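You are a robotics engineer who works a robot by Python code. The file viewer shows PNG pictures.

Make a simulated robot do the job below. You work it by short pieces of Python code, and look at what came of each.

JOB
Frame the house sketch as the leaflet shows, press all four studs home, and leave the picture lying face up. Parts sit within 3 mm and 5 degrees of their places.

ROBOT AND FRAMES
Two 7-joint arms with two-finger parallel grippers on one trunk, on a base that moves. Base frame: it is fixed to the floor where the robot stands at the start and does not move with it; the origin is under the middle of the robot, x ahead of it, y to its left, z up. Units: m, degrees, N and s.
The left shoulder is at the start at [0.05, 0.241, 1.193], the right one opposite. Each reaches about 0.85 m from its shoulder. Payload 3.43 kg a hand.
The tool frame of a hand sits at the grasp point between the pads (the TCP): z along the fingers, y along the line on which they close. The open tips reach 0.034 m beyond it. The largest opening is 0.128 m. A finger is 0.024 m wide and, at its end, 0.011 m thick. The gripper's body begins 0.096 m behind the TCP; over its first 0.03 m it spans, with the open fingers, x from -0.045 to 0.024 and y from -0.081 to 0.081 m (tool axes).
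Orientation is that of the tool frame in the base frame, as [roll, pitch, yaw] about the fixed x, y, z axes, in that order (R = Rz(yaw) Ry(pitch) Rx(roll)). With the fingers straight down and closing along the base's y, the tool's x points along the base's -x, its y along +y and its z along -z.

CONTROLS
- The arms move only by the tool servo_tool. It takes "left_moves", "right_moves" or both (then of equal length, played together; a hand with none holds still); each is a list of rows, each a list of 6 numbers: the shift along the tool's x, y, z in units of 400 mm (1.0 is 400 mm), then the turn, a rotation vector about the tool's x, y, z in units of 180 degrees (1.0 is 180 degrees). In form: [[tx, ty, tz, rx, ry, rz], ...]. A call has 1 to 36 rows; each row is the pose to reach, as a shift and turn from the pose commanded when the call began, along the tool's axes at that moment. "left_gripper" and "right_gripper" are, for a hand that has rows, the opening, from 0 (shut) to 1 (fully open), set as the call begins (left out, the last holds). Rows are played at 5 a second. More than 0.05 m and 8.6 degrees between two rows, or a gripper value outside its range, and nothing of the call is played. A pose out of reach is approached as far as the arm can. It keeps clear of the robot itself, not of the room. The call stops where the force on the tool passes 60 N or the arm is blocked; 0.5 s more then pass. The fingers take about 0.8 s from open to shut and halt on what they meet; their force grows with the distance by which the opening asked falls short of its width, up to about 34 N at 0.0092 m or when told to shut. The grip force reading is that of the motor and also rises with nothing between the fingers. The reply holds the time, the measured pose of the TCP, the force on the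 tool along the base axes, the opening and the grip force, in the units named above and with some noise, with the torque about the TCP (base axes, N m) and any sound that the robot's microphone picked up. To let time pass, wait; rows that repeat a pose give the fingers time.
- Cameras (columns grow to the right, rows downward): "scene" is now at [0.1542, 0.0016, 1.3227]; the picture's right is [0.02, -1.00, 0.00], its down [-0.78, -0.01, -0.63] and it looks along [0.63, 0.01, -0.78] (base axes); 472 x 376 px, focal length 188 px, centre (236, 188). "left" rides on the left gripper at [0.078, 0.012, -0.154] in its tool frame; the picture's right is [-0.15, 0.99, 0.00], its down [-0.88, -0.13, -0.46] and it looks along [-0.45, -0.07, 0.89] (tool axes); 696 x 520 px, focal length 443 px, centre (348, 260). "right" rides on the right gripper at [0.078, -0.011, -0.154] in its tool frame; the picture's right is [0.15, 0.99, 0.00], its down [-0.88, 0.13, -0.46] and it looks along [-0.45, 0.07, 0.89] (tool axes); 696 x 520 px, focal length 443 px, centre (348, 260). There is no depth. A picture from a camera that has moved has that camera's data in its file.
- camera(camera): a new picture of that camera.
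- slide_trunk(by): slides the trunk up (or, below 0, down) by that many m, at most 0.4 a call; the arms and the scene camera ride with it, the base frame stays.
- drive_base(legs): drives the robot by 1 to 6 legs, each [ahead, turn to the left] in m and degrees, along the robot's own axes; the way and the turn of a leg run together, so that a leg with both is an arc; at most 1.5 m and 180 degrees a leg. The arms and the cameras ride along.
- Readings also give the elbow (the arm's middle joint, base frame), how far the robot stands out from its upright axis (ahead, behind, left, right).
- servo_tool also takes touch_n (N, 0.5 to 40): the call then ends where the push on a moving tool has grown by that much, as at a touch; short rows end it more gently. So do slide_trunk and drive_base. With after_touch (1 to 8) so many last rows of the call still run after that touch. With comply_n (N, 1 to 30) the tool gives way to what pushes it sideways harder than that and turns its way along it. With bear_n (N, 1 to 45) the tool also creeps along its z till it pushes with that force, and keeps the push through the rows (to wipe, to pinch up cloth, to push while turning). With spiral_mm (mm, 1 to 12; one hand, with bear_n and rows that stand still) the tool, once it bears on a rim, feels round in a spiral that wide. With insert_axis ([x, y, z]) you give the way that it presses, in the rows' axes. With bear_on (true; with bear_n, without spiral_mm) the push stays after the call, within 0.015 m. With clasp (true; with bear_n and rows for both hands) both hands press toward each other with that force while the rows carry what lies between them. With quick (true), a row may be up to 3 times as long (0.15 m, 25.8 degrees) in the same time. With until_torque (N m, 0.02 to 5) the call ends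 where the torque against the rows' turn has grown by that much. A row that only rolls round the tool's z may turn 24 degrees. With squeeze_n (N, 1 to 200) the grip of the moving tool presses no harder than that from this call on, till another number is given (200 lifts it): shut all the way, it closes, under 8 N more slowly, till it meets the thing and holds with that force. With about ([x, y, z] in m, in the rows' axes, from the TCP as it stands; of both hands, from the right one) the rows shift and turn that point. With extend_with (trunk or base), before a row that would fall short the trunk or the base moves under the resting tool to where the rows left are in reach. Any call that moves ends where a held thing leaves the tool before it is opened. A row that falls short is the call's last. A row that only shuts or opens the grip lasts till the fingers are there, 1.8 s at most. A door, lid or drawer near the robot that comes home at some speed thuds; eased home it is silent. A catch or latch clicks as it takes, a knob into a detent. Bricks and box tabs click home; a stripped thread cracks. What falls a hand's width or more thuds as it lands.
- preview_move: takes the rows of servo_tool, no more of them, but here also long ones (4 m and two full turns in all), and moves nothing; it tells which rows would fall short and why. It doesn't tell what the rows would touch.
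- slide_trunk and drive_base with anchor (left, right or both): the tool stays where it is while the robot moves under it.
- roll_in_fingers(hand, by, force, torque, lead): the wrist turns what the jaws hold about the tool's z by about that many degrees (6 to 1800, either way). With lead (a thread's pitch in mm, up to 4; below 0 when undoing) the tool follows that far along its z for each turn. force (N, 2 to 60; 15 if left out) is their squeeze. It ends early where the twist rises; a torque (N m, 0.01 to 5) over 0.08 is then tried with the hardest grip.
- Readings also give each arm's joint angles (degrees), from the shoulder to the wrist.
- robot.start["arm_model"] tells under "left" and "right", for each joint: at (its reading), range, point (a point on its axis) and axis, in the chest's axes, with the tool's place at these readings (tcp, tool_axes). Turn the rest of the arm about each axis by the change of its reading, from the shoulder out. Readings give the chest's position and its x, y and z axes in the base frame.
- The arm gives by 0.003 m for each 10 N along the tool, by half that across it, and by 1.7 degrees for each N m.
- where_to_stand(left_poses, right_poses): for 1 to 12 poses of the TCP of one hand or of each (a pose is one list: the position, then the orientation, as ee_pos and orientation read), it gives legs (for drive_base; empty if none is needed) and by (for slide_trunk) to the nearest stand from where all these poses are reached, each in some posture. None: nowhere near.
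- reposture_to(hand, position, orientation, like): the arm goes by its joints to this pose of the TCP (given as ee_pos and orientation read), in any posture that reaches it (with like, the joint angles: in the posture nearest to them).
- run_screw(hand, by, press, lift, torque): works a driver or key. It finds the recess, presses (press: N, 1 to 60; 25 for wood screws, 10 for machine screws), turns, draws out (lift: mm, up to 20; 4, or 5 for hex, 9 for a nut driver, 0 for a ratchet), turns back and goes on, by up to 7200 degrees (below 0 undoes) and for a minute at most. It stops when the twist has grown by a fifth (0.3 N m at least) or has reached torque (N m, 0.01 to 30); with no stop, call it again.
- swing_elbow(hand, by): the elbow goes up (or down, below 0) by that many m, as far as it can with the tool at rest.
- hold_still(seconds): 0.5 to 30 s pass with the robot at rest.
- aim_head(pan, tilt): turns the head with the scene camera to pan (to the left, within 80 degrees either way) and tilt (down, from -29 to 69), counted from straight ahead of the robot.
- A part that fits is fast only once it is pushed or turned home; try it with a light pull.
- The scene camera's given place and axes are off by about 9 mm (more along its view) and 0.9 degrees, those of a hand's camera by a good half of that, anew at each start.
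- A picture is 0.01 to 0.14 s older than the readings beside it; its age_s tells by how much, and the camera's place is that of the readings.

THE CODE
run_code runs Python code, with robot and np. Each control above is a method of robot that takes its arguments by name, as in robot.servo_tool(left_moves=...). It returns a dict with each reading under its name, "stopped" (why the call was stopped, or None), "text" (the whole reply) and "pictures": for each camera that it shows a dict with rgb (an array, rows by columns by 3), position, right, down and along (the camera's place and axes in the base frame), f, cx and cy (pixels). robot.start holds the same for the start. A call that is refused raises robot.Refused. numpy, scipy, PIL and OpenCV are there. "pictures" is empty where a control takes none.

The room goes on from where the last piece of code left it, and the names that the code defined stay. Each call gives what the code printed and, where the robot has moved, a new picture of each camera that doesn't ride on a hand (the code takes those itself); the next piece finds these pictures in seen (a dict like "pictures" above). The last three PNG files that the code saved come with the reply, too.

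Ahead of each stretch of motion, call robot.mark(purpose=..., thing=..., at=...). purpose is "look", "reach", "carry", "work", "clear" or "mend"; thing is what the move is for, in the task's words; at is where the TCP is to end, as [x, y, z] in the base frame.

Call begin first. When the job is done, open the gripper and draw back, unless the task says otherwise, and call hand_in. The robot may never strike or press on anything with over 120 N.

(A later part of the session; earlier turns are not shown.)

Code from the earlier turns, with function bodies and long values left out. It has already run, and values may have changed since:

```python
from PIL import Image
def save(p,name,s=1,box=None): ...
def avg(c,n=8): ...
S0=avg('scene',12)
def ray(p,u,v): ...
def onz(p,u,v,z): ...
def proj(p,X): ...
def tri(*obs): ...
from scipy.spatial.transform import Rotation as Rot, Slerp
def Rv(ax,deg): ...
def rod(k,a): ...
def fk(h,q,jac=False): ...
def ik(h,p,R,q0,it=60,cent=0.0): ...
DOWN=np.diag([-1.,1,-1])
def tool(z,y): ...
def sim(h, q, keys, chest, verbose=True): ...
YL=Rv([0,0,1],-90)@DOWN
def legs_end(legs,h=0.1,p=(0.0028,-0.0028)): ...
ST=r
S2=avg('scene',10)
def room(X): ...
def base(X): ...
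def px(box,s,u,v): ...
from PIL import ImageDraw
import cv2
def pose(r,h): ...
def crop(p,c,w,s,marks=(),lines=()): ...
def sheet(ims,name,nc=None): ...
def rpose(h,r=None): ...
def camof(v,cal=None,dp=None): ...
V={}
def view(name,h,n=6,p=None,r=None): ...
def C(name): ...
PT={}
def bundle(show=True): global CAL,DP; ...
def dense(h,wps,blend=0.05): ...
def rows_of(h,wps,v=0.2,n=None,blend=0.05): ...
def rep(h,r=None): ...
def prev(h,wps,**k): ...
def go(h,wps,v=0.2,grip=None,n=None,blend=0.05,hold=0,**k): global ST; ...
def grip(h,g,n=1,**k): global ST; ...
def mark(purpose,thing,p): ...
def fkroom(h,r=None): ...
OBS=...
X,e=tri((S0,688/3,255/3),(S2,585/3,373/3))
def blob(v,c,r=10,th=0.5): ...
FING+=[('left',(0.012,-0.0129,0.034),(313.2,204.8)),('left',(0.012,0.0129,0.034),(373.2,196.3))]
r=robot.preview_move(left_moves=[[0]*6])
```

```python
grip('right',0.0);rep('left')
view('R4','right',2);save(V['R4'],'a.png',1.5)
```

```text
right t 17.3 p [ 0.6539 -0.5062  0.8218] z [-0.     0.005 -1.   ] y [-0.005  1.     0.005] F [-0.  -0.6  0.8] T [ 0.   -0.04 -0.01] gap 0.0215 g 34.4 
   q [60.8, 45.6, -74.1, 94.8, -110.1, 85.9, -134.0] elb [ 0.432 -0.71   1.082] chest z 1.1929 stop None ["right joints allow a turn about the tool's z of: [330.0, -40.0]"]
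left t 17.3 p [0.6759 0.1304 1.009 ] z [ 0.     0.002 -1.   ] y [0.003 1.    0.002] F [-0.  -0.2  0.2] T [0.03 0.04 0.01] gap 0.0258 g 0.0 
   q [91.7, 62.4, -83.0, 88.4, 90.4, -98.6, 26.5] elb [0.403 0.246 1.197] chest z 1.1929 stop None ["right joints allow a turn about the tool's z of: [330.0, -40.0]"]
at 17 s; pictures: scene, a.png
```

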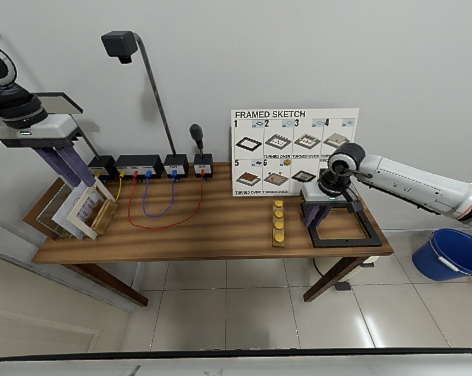

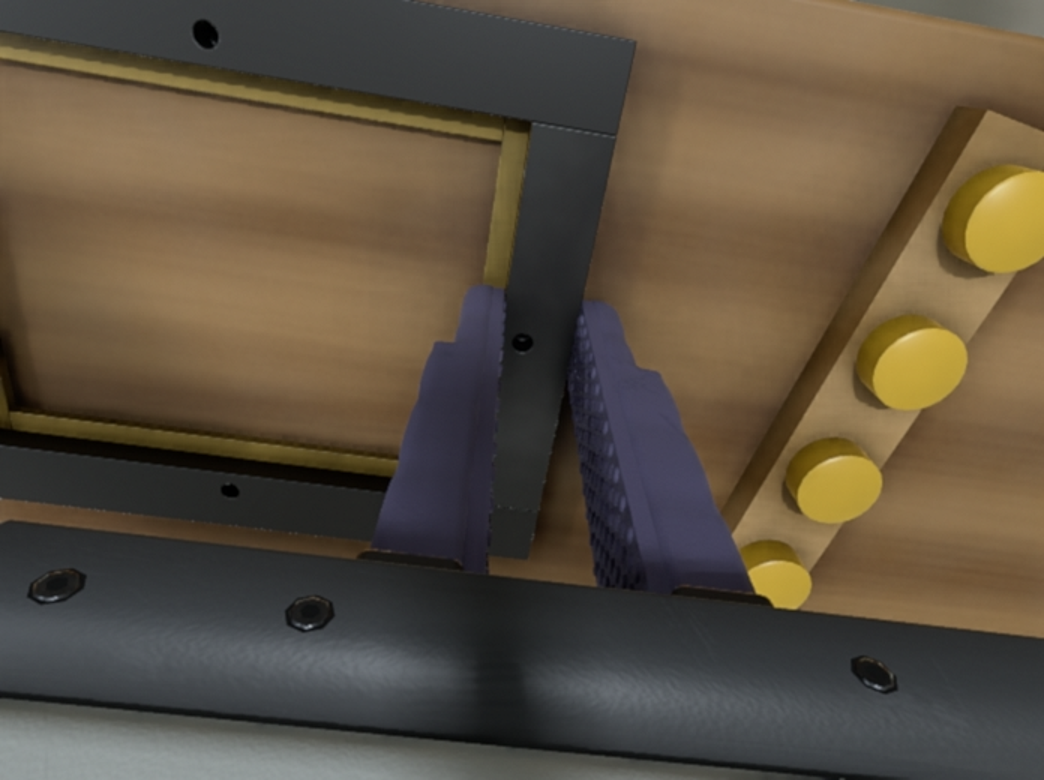

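```python
mark('carry','frame',[0.647,-0.153,0.822])
go('right',[([0.653,-0.506,0.885],DOWN)],v=0.1)
view('R5','right',2);save(V['R5'],'a.png',1.5)
prev('right',[([0.647,-0.153,0.885],DOWN),([0.647,-0.153,0.825],DOWN)])
```

```text
right t 18.7 p [ 0.6535 -0.5073  0.8859] z [-0.003 -0.002 -1.   ] y [ 0.005  1.    -0.002] F [ 0.1 -0.2 -1.4] T [0.14 0.04 0.02] gap 0.0214 g 34.3 
   q [66.6, 47.1, -71.2, 99.0, -105.3, 93.7, -131.6] elb [ 0.439 -0.715  1.109] chest z 1.1929 stop None ["right joints allow a turn about the tool's z of: [310.0, -40.0]"]
every row is in reach
at 19 s; pictures: scene, a.png
```

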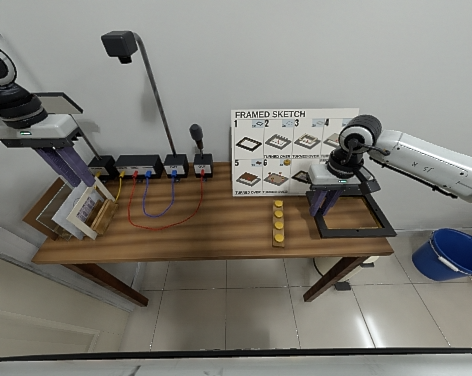

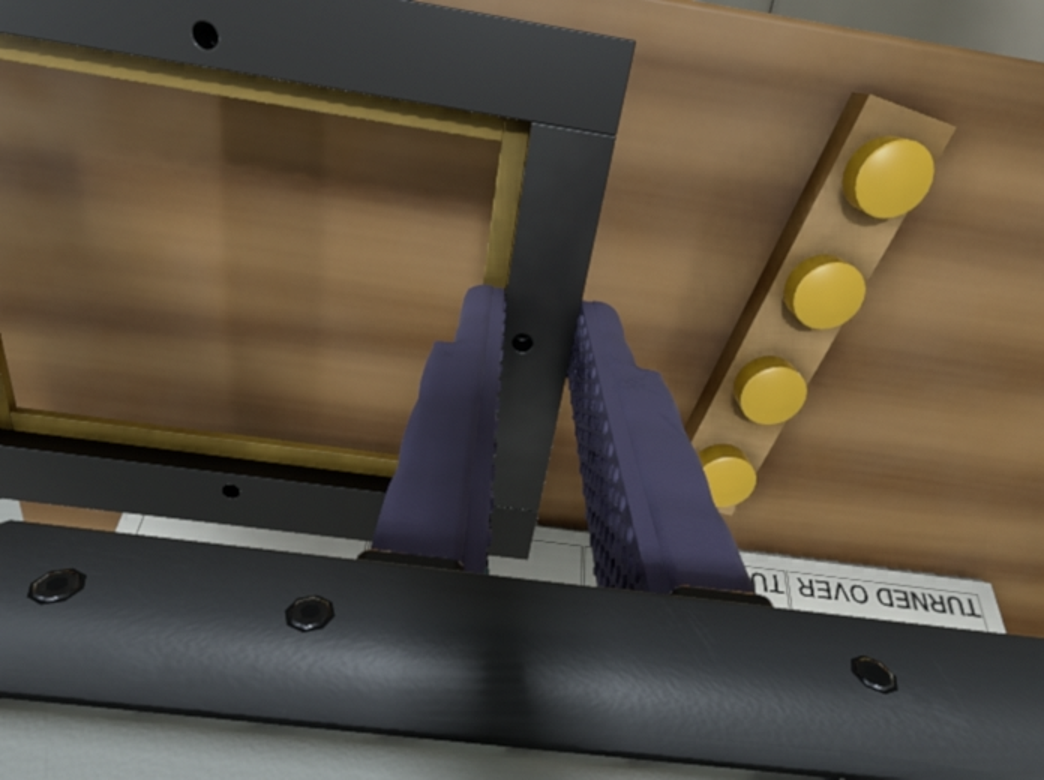

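```python
go('right',[([0.647,-0.153,0.885],DOWN),([0.647,-0.153,0.829],DOWN)],v=0.18)
go('right',[([0.647,-0.153,0.8195],DOWN)],v=0.02,touch_n=3)
view('R6','right',2);save(V['R6'],'a.png',1.5)
```

```text
right t 21.8 p [ 0.6465 -0.1523  0.8307] z [ 0.002 -0.002 -1.   ] y [-0.005  1.    -0.002] F [ 0.  -0.9 -1.1] T [0.11 0.01 0.01] gap 0.0214 g 33.9 
   q [68.1, -12.0, -82.5, 56.5, -114.6, 87.9, -113.5] elb [ 0.513 -0.422  1.086] chest z 1.1943 stop None ["right joints allow a turn about the tool's z of: [150.0, -60.0]"]
right t 23.1 p [ 0.645  -0.1523  0.8205] z [ 0.     0.002 -1.   ] y [0.005 1.    0.002] F [-0.6 -0.5  0.2] T [ 0.14 -0.09 -0.02] gap 0.0214 g 33.5 
   q [67.4, -11.9, -83.0, 56.2, -114.8, 87.1, -113.1] elb [ 0.511 -0.42   1.081] chest z 1.1943 stop stopped in row 3 (right hand): the force on the tool changed by as much as was asked; the commanded pose now lies on the row's line, as far along as the tool got ["right joints allow a turn about the tool's z of: [160.0, -60.0]", "stopped in row 3 (right hand): the force on the tool changed by as much as was asked; the commanded pose now lies on the row's line, as far along as the tool got"]
at 23 s; pictures: scene, a.png
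```

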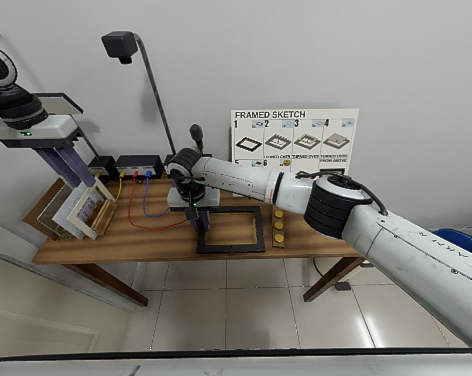

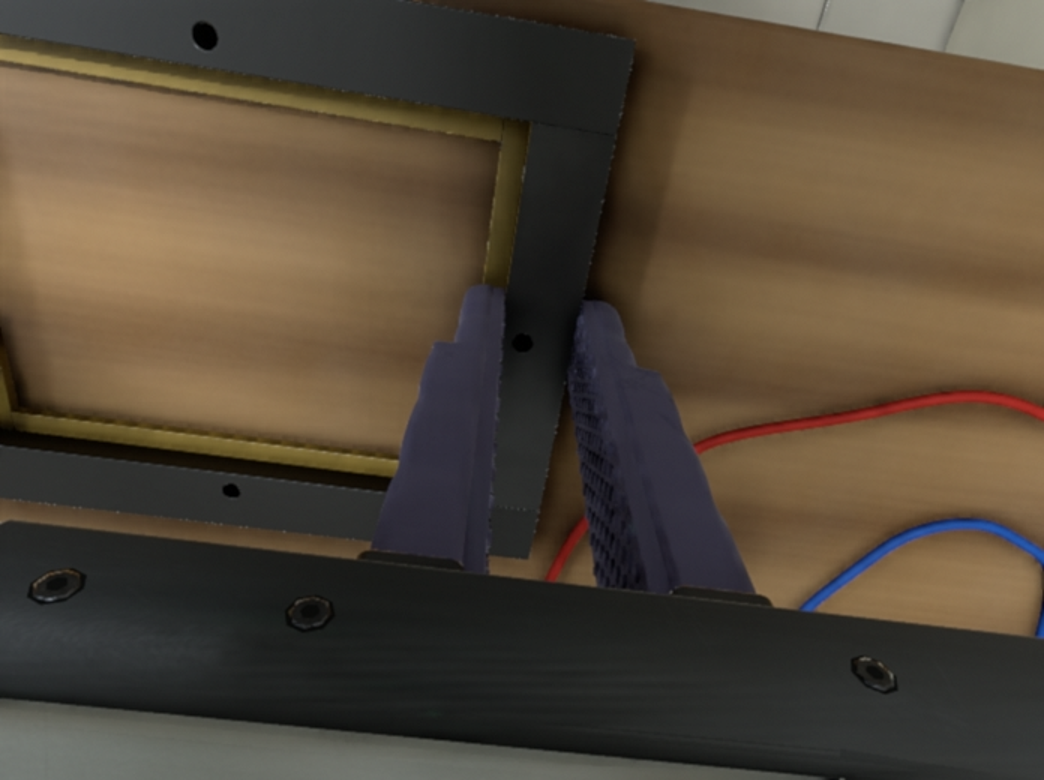

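```python
ZT=0.794
def rect(c,hu,hv,z,yaw=0): 
    R=Rv([0,0,1],yaw);return np.array([np.r_[c[:2],z]+R@[a*hu,b*hv,0] for a,b in[(-1,1),(1,1),(1,-1),(-1,-1)]])
ims=[]
for p,tl,yw in[([0.66,-0.45,0.90],15,0),([0.65,-0.44,0.88],15,15),([0.66,-0.44,0.92],8,10),([0.64,-0.44,0.86],20,20)]:
    c=camof(dict(hand='right',t=np.array(p),R=Rv([1,0,0],tl)@Rv([0,0,1],yw)@DOWN))
    im=Image.fromarray(V['R2']['rgb']);d=ImageDraw.Draw(im)
    for hu,hv in((.06,.08),(.082,.102)):
        q=proj(c,rect([0.646,-0.243],hu,hv,ZT));d.line([tuple(x) for x in np.r_[q,q[:1]]],fill='lime',width=2)
    ims.append(im)
sheet(ims,'a.png',2)
```

```text
at 23 s; pictures: a.png
```

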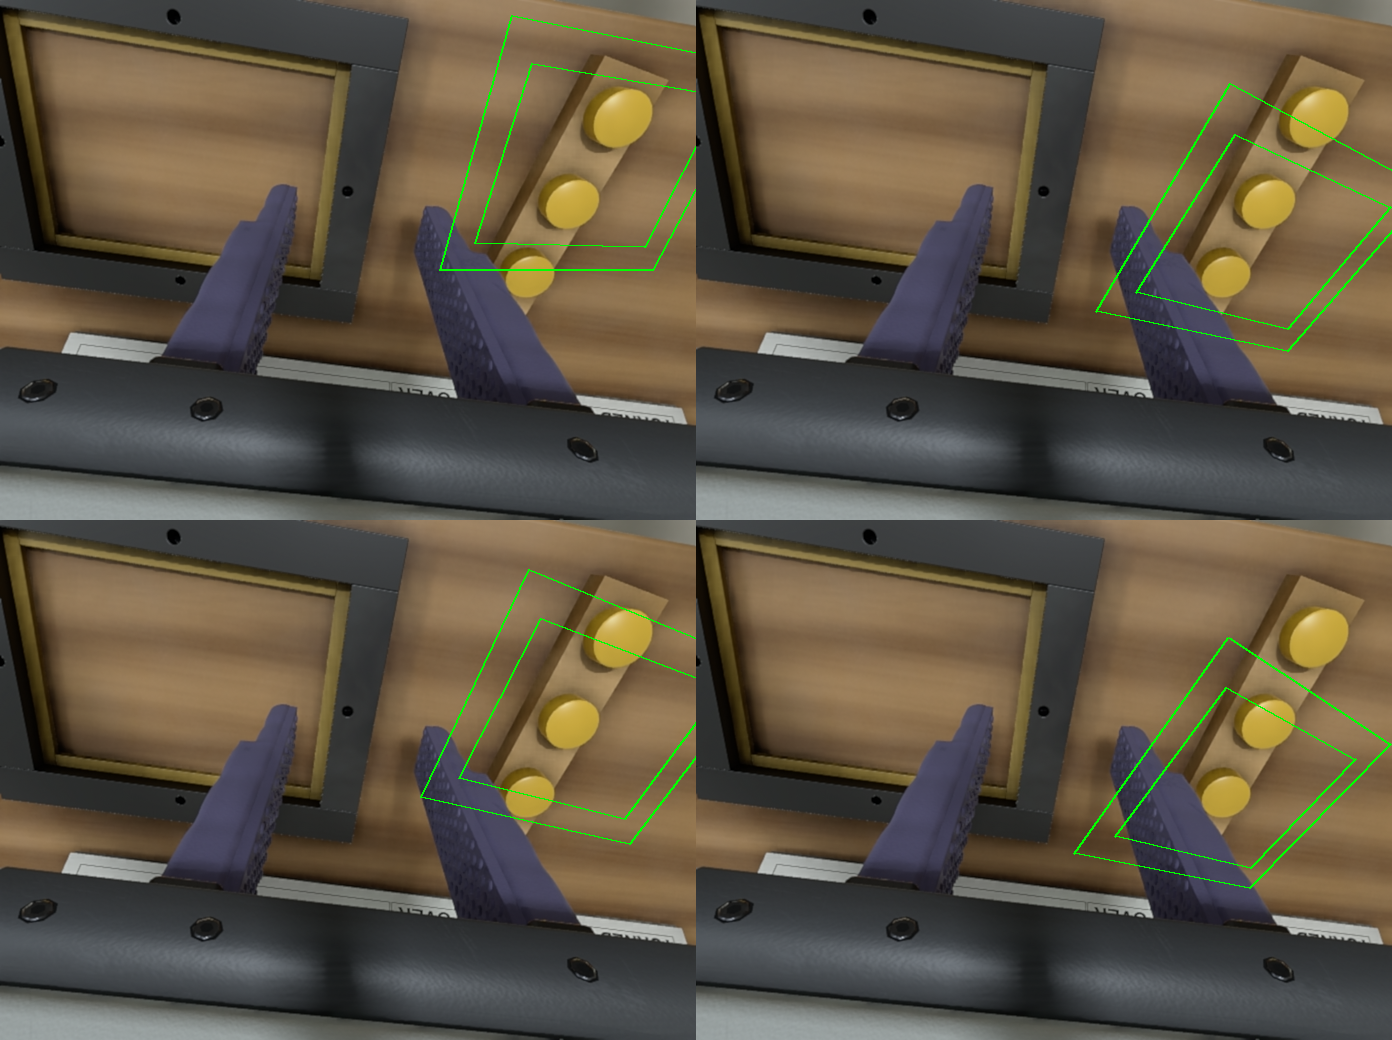

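```python
CMD={h:rpose(h) for h in('left','right')}
def dense(h,wps,blend=0.05):
    p,R=CMD[h];Ps=[p];Rs=[R]
    for w in wps: Ps.append(np.array(w[0],float));Rs.append(w[1])
    L=[max(np.linalg.norm(Ps[i+1]-Ps[i]),0.33*Rot.from_matrix(Rs[i+1]@Rs[i].T).magnitude(),1e-5) for i in range(len(wps))]
    S=np.r_[0,np.cumsum(L)];s=np.linspace(0,S[-1],600)
    P=np.c_[[np.interp(s,S,np.array(Ps)[:,k]) for k in range(3)]].T
    Q=Slerp(S,Rot.from_matrix(Rs))(s).as_quat()
    for i in range(1,600):
        if Q[i]@Q[i-1]<0:Q[i]*=-1
    A=np.c_[P,Q];k=min(int(blend/2/S[-1]*600),250)
    if len(wps)>1 and k>0:
        E=np.r_[2*A[0]-A[k:0:-1],A,2*A[-1]-A[-2:-k-2:-1]]
        A=np.c_[[np.convolve(E[:,j],np.ones(2*k+1)/(2*k+1),'valid') for j in range(7)]].T
    return A,S[-1],(p,R)
def upd(h,g):
    p,R=CMD[h];m,M=rpose(h)
    if np.linalg.norm(m-p)>0.005:g=1
    CMD[h]=(p+g*(m-p),Rot.from_rotvec(g*Rot.from_matrix(M@R.T).as_rotvec()).as_matrix()@R)
def rep(h,r=None):
    r=r or ST;p,R=rpose(h,r)
    ex=[l for l in r['text'].split('\n') if not l.startswith(('left_','right_','trunk','robot x','stands','chest','head','t:')) and 'joints allow' not in l]
    print(h,'t',r['t'],'p',p,'z',R[:,2].round(3),'y',R[:,1].round(3),'F',room(r[h+'_wrist_force']).round(1),'T',room(r[h+'_ft_torque']).round(2),'gap',r[h+'_finger_gap'],'g',r[h+'_grasp_force'],'\n   q',r[h+'_joint angles'],'elb',room(r[h+'_elbow']).round(3),'chest z',r['chest position'][2],ex)
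def go(h,wps,v=0.2,grip=None,n=None,blend=0.05,hold=0,**k):
    global ST
    rows=rows_of(h,wps,v,n,blend);rows+=[rows[-1]]*hold
    a={h+'_moves':rows}
    if grip is not None:a[h+'_gripper']=grip/0.128
    ST=robot.servo_tool(**a,**k);rep(h)
    CMD[h]=(np.array(wps[-1][0],float),wps[-1][1]);upd(h,1 if (ST['stopped'] or 'bear_n' in k) else 0.3);return ST
mark('clear','frame',[0.668,-0.435,0.89])
grip('right',0.04)
RPARK=([0.668,-0.435,0.89],Rv([1,0,0],22)@Rv([0,0,1],3)@DOWN)
go('right',[([0.645,-0.1523,0.88],DOWN),RPARK])
mark('reach','glass pane',[0.697,0.257,0.926])
go('left',[([0.692,0.257,0.975],DOWN)])
view('R7','right');view('L4','left');save(V['R7'],'a.png',2);save(V['L4'],'b.png',2)
```

```text
right t 23.9 p [ 0.645  -0.1524  0.8205] z [ 0.     0.002 -1.   ] y [0.005 1.    0.002] F [-0.   0.5  0.3] T [ 0.02 -0.01 -0.04] gap 0.0408 g 0.1 
   q [67.4, -11.9, -83.0, 56.2, -114.8, 87.1, -113.0] elb [ 0.511 -0.42   1.081] chest z 1.1943 []
right t 26.7 p [ 0.6694 -0.435   0.8898] z [-0.005  0.375 -0.927] y [-0.054  0.926  0.375] F [-0.1 -0.2 -0.3] T [-0.02  0.04  0.03] gap 0.0408 g 0.1 
   q [60.3, 45.0, -63.2, 93.7, -93.8, 81.3, -141.4] elb [ 0.437 -0.704  1.088] chest z 1.1938 []
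left t 28.1 p [0.6923 0.2577 0.9762] z [-0. -0. -1.] y [ 0.005  1.    -0.   ] F [ 0.2  0.3 -0.7] T [0.   0.01 0.02] gap 0.0258 g 0.1 
   q [87.3, 64.5, -82.0, 66.5, 86.7, -94.7, 2.2] elb [0.392 0.248 1.189] chest z 1.1938 []
at 28 s; pictures: scene, a.png, b.png
```

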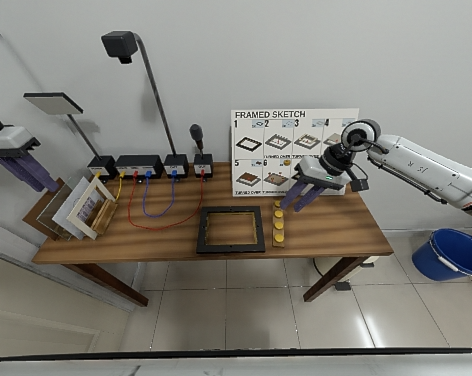

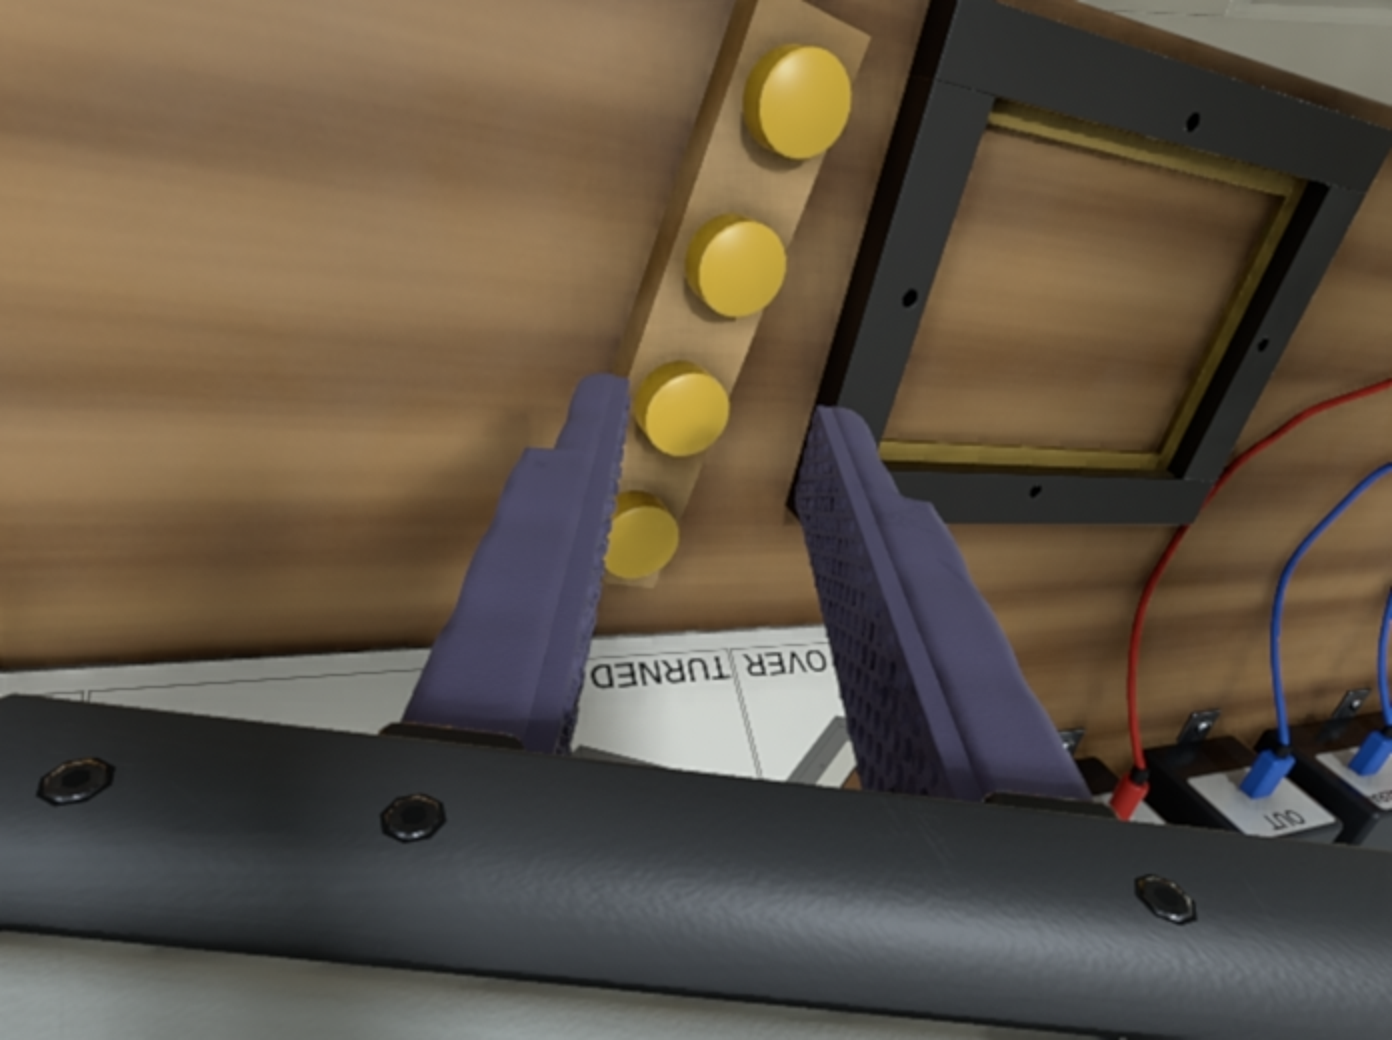

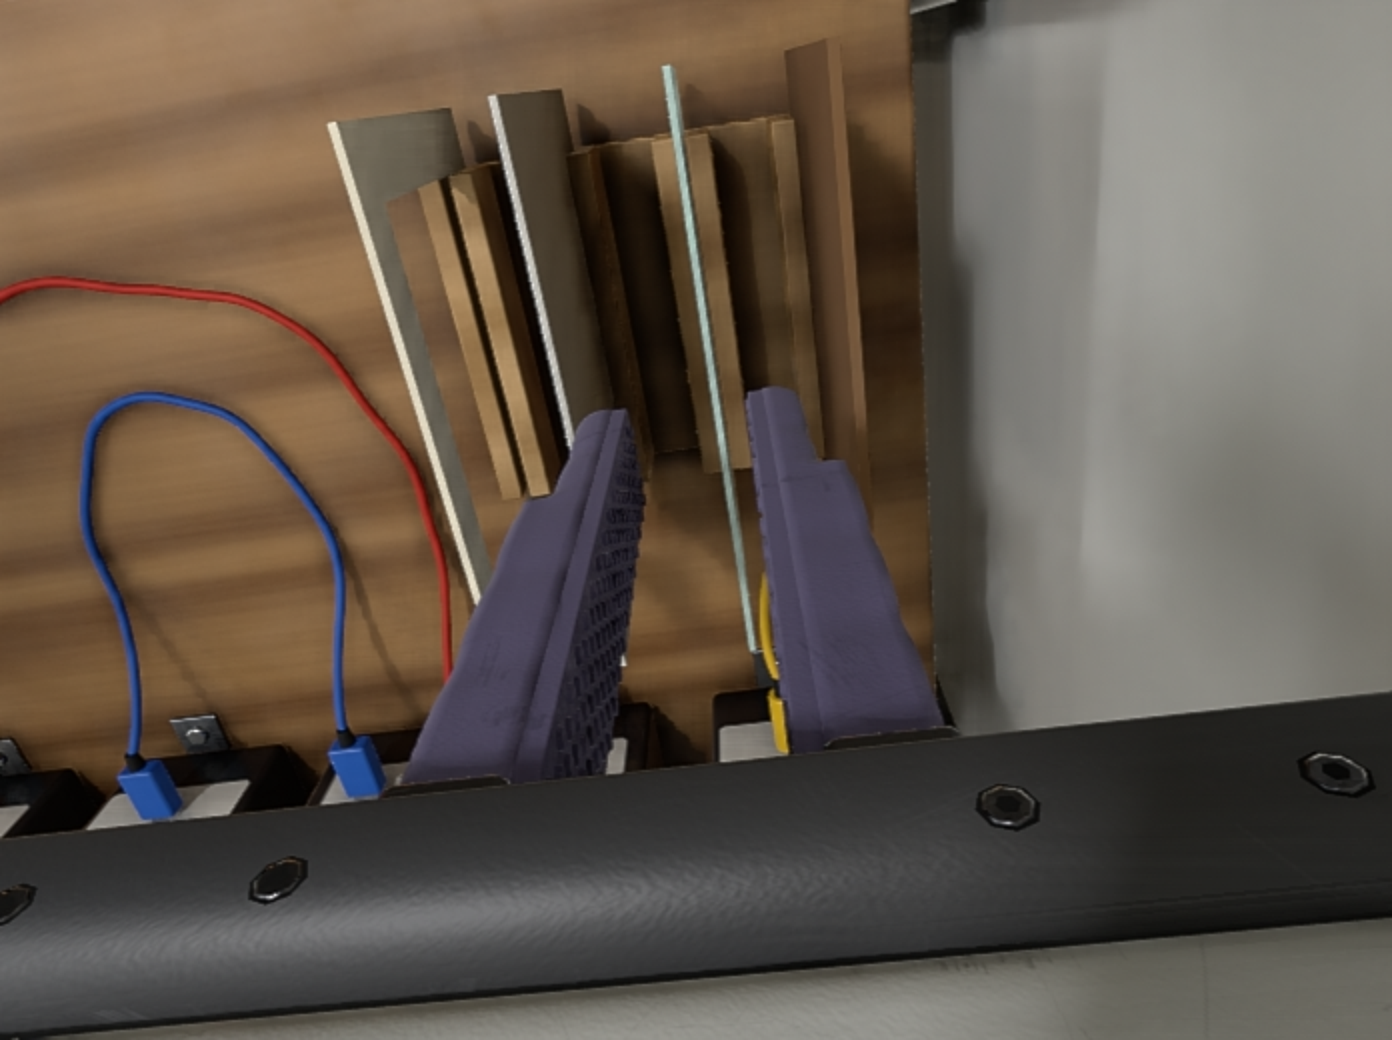

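```python
def crops(v,pts,name,nc=4,w=30,s=12,gain=1):
    p=dict(rgb=np.clip(255*(V[v]['rgb']/255.)**(1/gain),0,255).astype(np.uint8))
    sheet([crop(p,c,w,s,[c]) for c in pts],name,nc);print(v,[(round(float(c[0]),1),round(float(c[1]),1)) for c in pts])
crops('L3',np.array([(1172,51),(1131,588),(1016,60),(863,101),(802,96),(1011,78),(1009,601),(908,78),(1323,27),(1247,573),(1123,43),(270,716)])/2,'a.png')
crops('L4',np.array([(662,66),(750,652),(328,123),(452,108),(489,96),(560,89),(622,666),(827,39),(785,51),(196,735),(444,178),(502,499)])/2,'b.png')
```

```text
L3 [(586.0, 25.5), (565.5, 294.0), (508.0, 30.0), (431.5, 50.5), (401.0, 48.0), (505.5, 39.0), (504.5, 300.5), (454.0, 39.0), (661.5, 13.5), (623.5, 286.5), (561.5, 21.5), (135.0, 358.0)]
L4 [(331.0, 33.0), (375.0, 326.0), (164.0, 61.5), (226.0, 54.0), (244.5, 48.0), (280.0, 44.5), (311.0, 333.0), (413.5, 19.5), (392.5, 25.5), (98.0, 367.5), (222.0, 89.0), (251.0, 249.5)]
at 28 s; pictures: a.png, b.png
```

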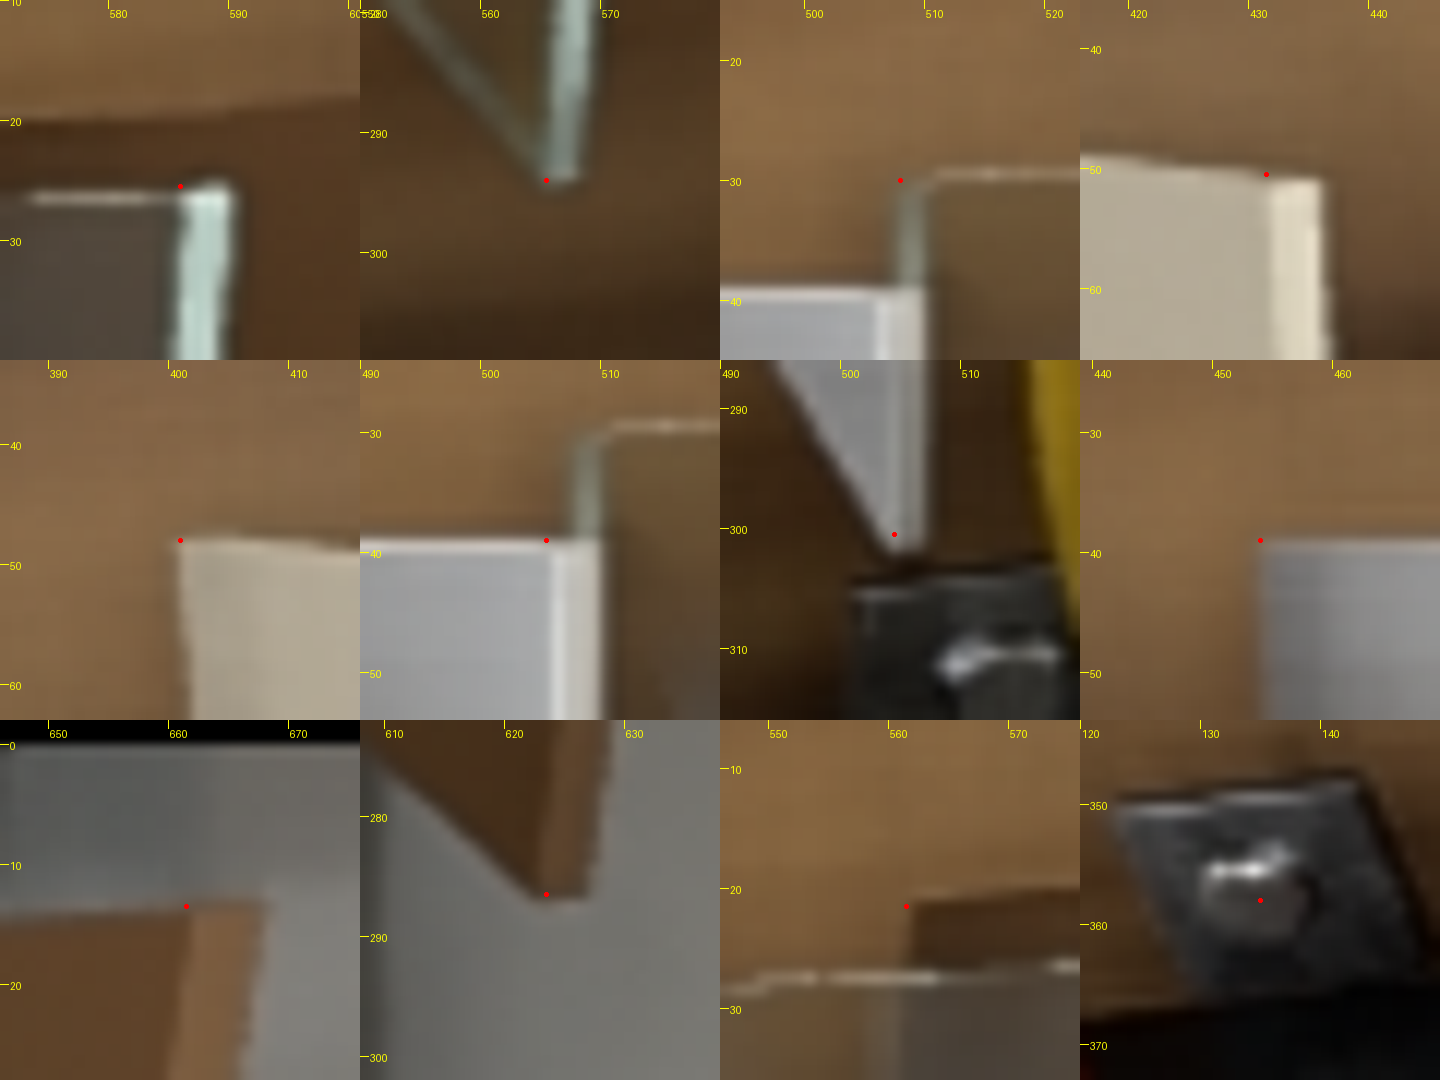

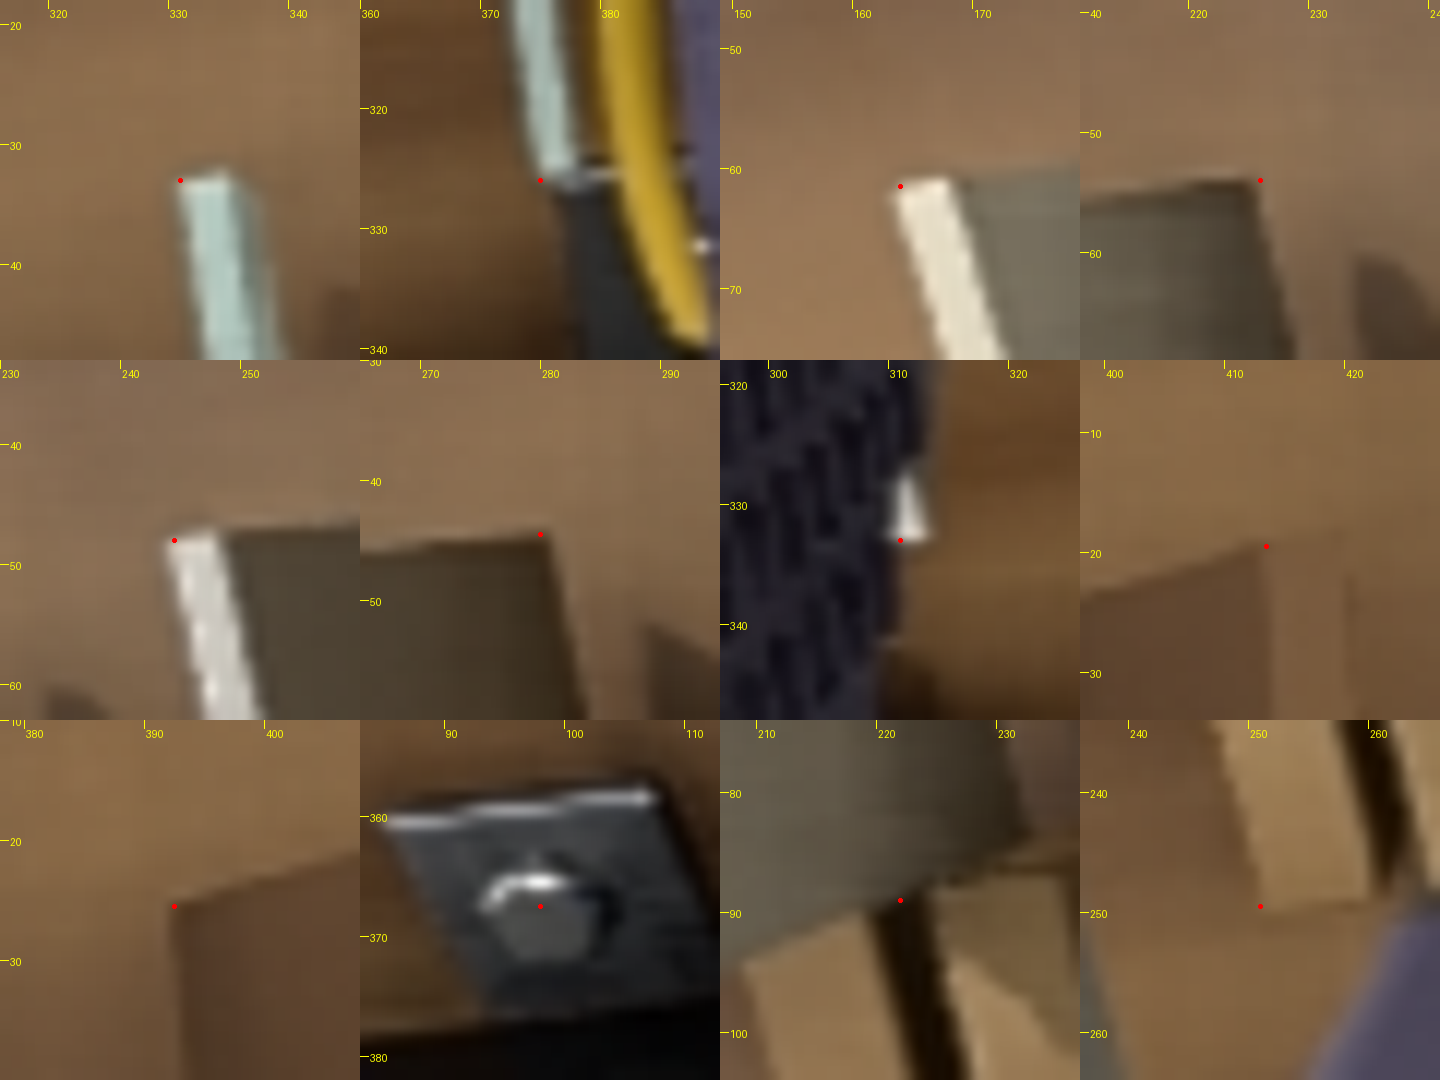

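```python
for n,a,b in[('gTN',(586.1,25.8),(330.8,33)),('gTF',(565.3,294.1),(374.8,325.8)),('mTN',(431.6,50.8),(163.3,61.4)),('kTN',(505.9,38.9),(243.8,47.7)),('kTF2',(507,301.8),(313.4,333)),('bTN',(662.2,13.3),(412.7,19.4)),('bBN',(562,21.2),(392,25.4))]:
    OBS+=[('L3',n,a),('L4',n,b)]
# frame at its new place: holes from R6 (as set down) and R7
for n,uv in dict(hL=(522,342),hN=(204,36),hF=(231,490)).items(): OBS.append(('R6','b'+n,blob(V['R6'],np.array(uv)/1.5,14 if n=='hN' else 9)))
H7={n:blob(V['R7'],np.array(uv)/2,7) for n,uv in dict(hL=(1262,344),hN=(1192,121),hF=(1035,491),hR=(909,298)).items()}
OBS+=[('R7','b'+n,uv) for n,uv in H7.items()]
OBS+=[('R7','stB',(871/2,37/2)),('R7','s1',(805/2,102/2)),('R7','s2',(742/2,269/2)),('R7','s3',(687/2,415/2))]
bundle()
c=C('L3');d=C('L4');zs=PT['gTN'][2]
print('thick',[ (onz(c,*a,zs)-onz(c,*b,zs))[1] for a,b in[((590.3,25.4),(586.1,25.8)),((436,50.8),(431.6,50.8)),((510,38.9),(505.9,38.9)),((668.2,13),(662.2,13.3))]])
print('back TF',onz(c,622.5,287,zs))
def onv(p,u,v,y):
    o,d=ray(p,u,v); return o+d*(y-o[1])/d[1]
print('mat BN',tri((c,403.8,47.8),(d,225.8,53.8)),'sk BN',tri((c,456.9,38.6),(d,280.8,44.3)))
zb=PT['bBN'][2];print('glass BN',onz(c,507.8,30,zb))
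print({n:onz(C('R7'),*uv,ZT) for n,uv in H7.items()})
print('wall/table edge',[onz(d,u/2,v/2,0.78) for u,v in[(910,50),(934,650)]])
```

```text
cal {'left': array([-0.0016,  0.0024, -0.0016,  0.0113,  0.0069,  0.0023]), 'right': array([-0.0024, -0.0046,  0.0008,  0.0001, -0.0077, -0.0018])} [-0.0003  0.0007] rms 0.21331872440675648 fing 0.18946565336688126
bad []
aNLo [ 0.573  -0.4951  0.794 ]
aNLi [ 0.5952 -0.5171  0.7938]
ahL [ 0.6549 -0.5101  0.7955]
aFLi [ 0.7145 -0.5173  0.7957]
aFLo [ 0.7376 -0.4951  0.7944]
aNLbot [ 0.5734 -0.4951  0.781 ]
s1 [ 0.5984 -0.3907  0.8046]
s2 [ 0.6417 -0.3977  0.8042]
s3 [ 0.685  -0.4048  0.8044]
t1 [0.6653 0.2047 0.    ]
t2 [ 0.6632 -0.1943  0.0001]
t3 [ 0.262  -0.1936  0.0008]
t4 [ 0.2594 -0.5986 -0.0017]
ahN [ 0.5877 -0.5979  0.7933]
ahF [ 0.723  -0.5979  0.7943]
stA [ 0.5744 -0.4039  0.7938]
stB [ 0.5799 -0.37    0.7933]
gTN [0.6133 0.2622 0.9091]
gTF [0.773  0.2617 0.9097]
mTN [0.6129 0.1842 0.9099]
kTN [0.6131 0.2222 0.9094]
kTF2 [0.7735 0.2237 0.9092]
bTN [0.6135 0.2988 0.9097]
bBN [0.6137 0.2987 0.7904]
bhL [ 0.6473 -0.1563  0.7929]
bhN [ 0.579  -0.2433  0.7927]
bhF [ 0.7143 -0.2444  0.7929]
thick [np.float64(0.0020719916484056022), np.float64(0.002255632033924815), np.float64(0.0020709616946217313), np.float64(0.002916401342416608)]
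back TF [0.7729 0.2986 0.9091]
mat BN (array([0.6134, 0.1816, 0.7897]), [0.0001, 0.0001]) sk BN (array([0.6134, 0.2214, 0.7912]), [0.0002, 0.0002])
glass BN [0.6132 0.2593 0.7904]
{'hL': array([ 0.6468, -0.1578,  0.794 ]), 'hN': array([ 0.5789, -0.2447,  0.794 ]), 'hF': array([ 0.7137, -0.2455,  0.794 ]), 'hR': array([ 0.6458, -0.3323,  0.794 ])}
wall/table edge [array([0.6203, 0.343 , 0.78  ]), array([0.877 , 0.3427, 0.78  ])]
at 28 s; pictures: none, as the robot has not moved
```

```python
GZ=0.9275
go('left',[([0.6932,0.2605,GZ],DOWN)],v=0.1)
grip('left',0.0)
view('L5','left');save(V['L5'],'a.png',1.5)
```

```text
left t 29.3 p [0.6932 0.2591 0.9278] z [ 0.     0.002 -1.   ] y [0.005 1.    0.002] F [-0.4  0.5 -0.3] T [-0.01  0.04 -0.03] gap 0.0258 g 0.1 
   q [83.0, 64.3, -85.0, 65.9, 87.7, -87.6, 1.9] elb [0.395 0.251 1.18 ] chest z 1.1951 []
left t 30.1 p [0.6931 0.2591 0.9279] z [-0.     0.002 -1.   ] y [-0.003  1.     0.002] F [0.3 0.6 0. ] T [-0.01  0.01  0.  ] gap 0.0008 g 34.0 
   q [83.0, 64.3, -85.0, 65.9, 87.6, -87.6, 2.4] elb [0.393 0.251 1.176] chest z 1.1951 []
at 30 s; pictures: scene, a.png
```

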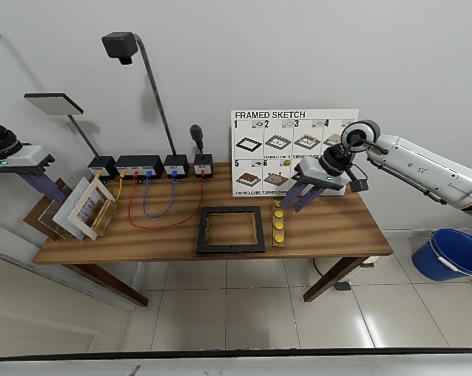

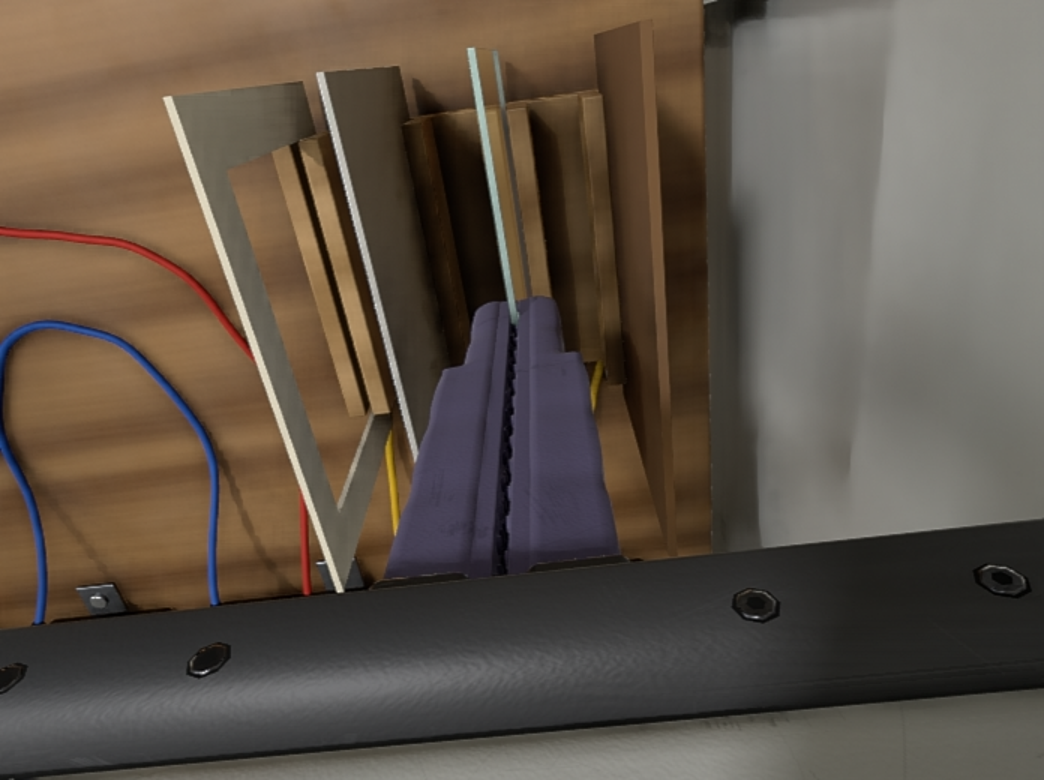

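```python
PHI=60
def Rpl(yaw=-0.35,phi=None): return Rv([0,0,1],yaw)@Rv([0,1,0],-(90-(phi or PHI)))@YL
def sheetpose(E,R,e=(0,0,0.138)): return (np.array(E)-R@np.array(e),R)
def carrypath(E,yaw=-0.35):
    p=CMD['left'][0]
    return [([p[0],p[1]+0.0005,1.085],DOWN),([0.68,0.05,1.075],Rv([0,0,1],-45)@DOWN),sheetpose(np.array(E)+[0,0.01,0.06],Rpl(yaw)),sheetpose(E,Rpl(yaw))]
W=carrypath([0.700,-0.2445,0.806]);print(len(rows_of('left',W,blend=0.06)));prev('left',W,blend=0.06)
def intool(h): return camof(dict(hand=h,t=np.zeros(3),R=np.eye(3)))
q=proj(intool('left'),[[0.08,0,0.018],[0.08,0,0.138]]);crops('L5',q,'a.png',2)
```

```text
22
every row is in reach
L5 [(312.0, 30.9), (329.4, 32.8)]
at 30 s; pictures: scene, a.png
```

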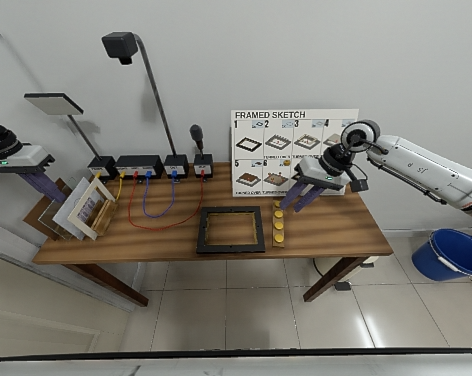

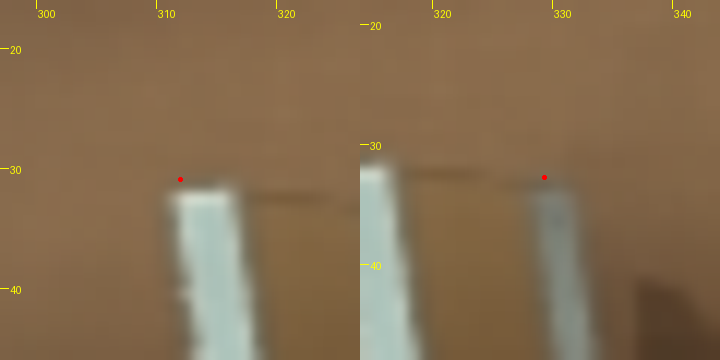

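```python
mark('carry','glass pane',W[-1][0])
go('left',W,v=0.17,blend=0.06)
view('L6','left');view('R8','right');save(V['L6'],'a.png',2);save(V['R8'],'b.png',4,(396,0,696,300))
```

```text
left t 35.5 p [ 0.632  -0.2451  0.9248] z [ 0.502 -0.    -0.865] y [ 0.865 -0.004  0.502] F [ 0.  -0.4 -0.4] T [-0.   -0.02 -0.02] gap 0.0007 g 34.0 
   q [85.2, 17.5, -98.0, 114.7, 52.0, -88.5, 10.6] elb [0.539 0.054 1.165] chest z 1.1948 []
at 36 s; pictures: scene, a.png, b.png
```

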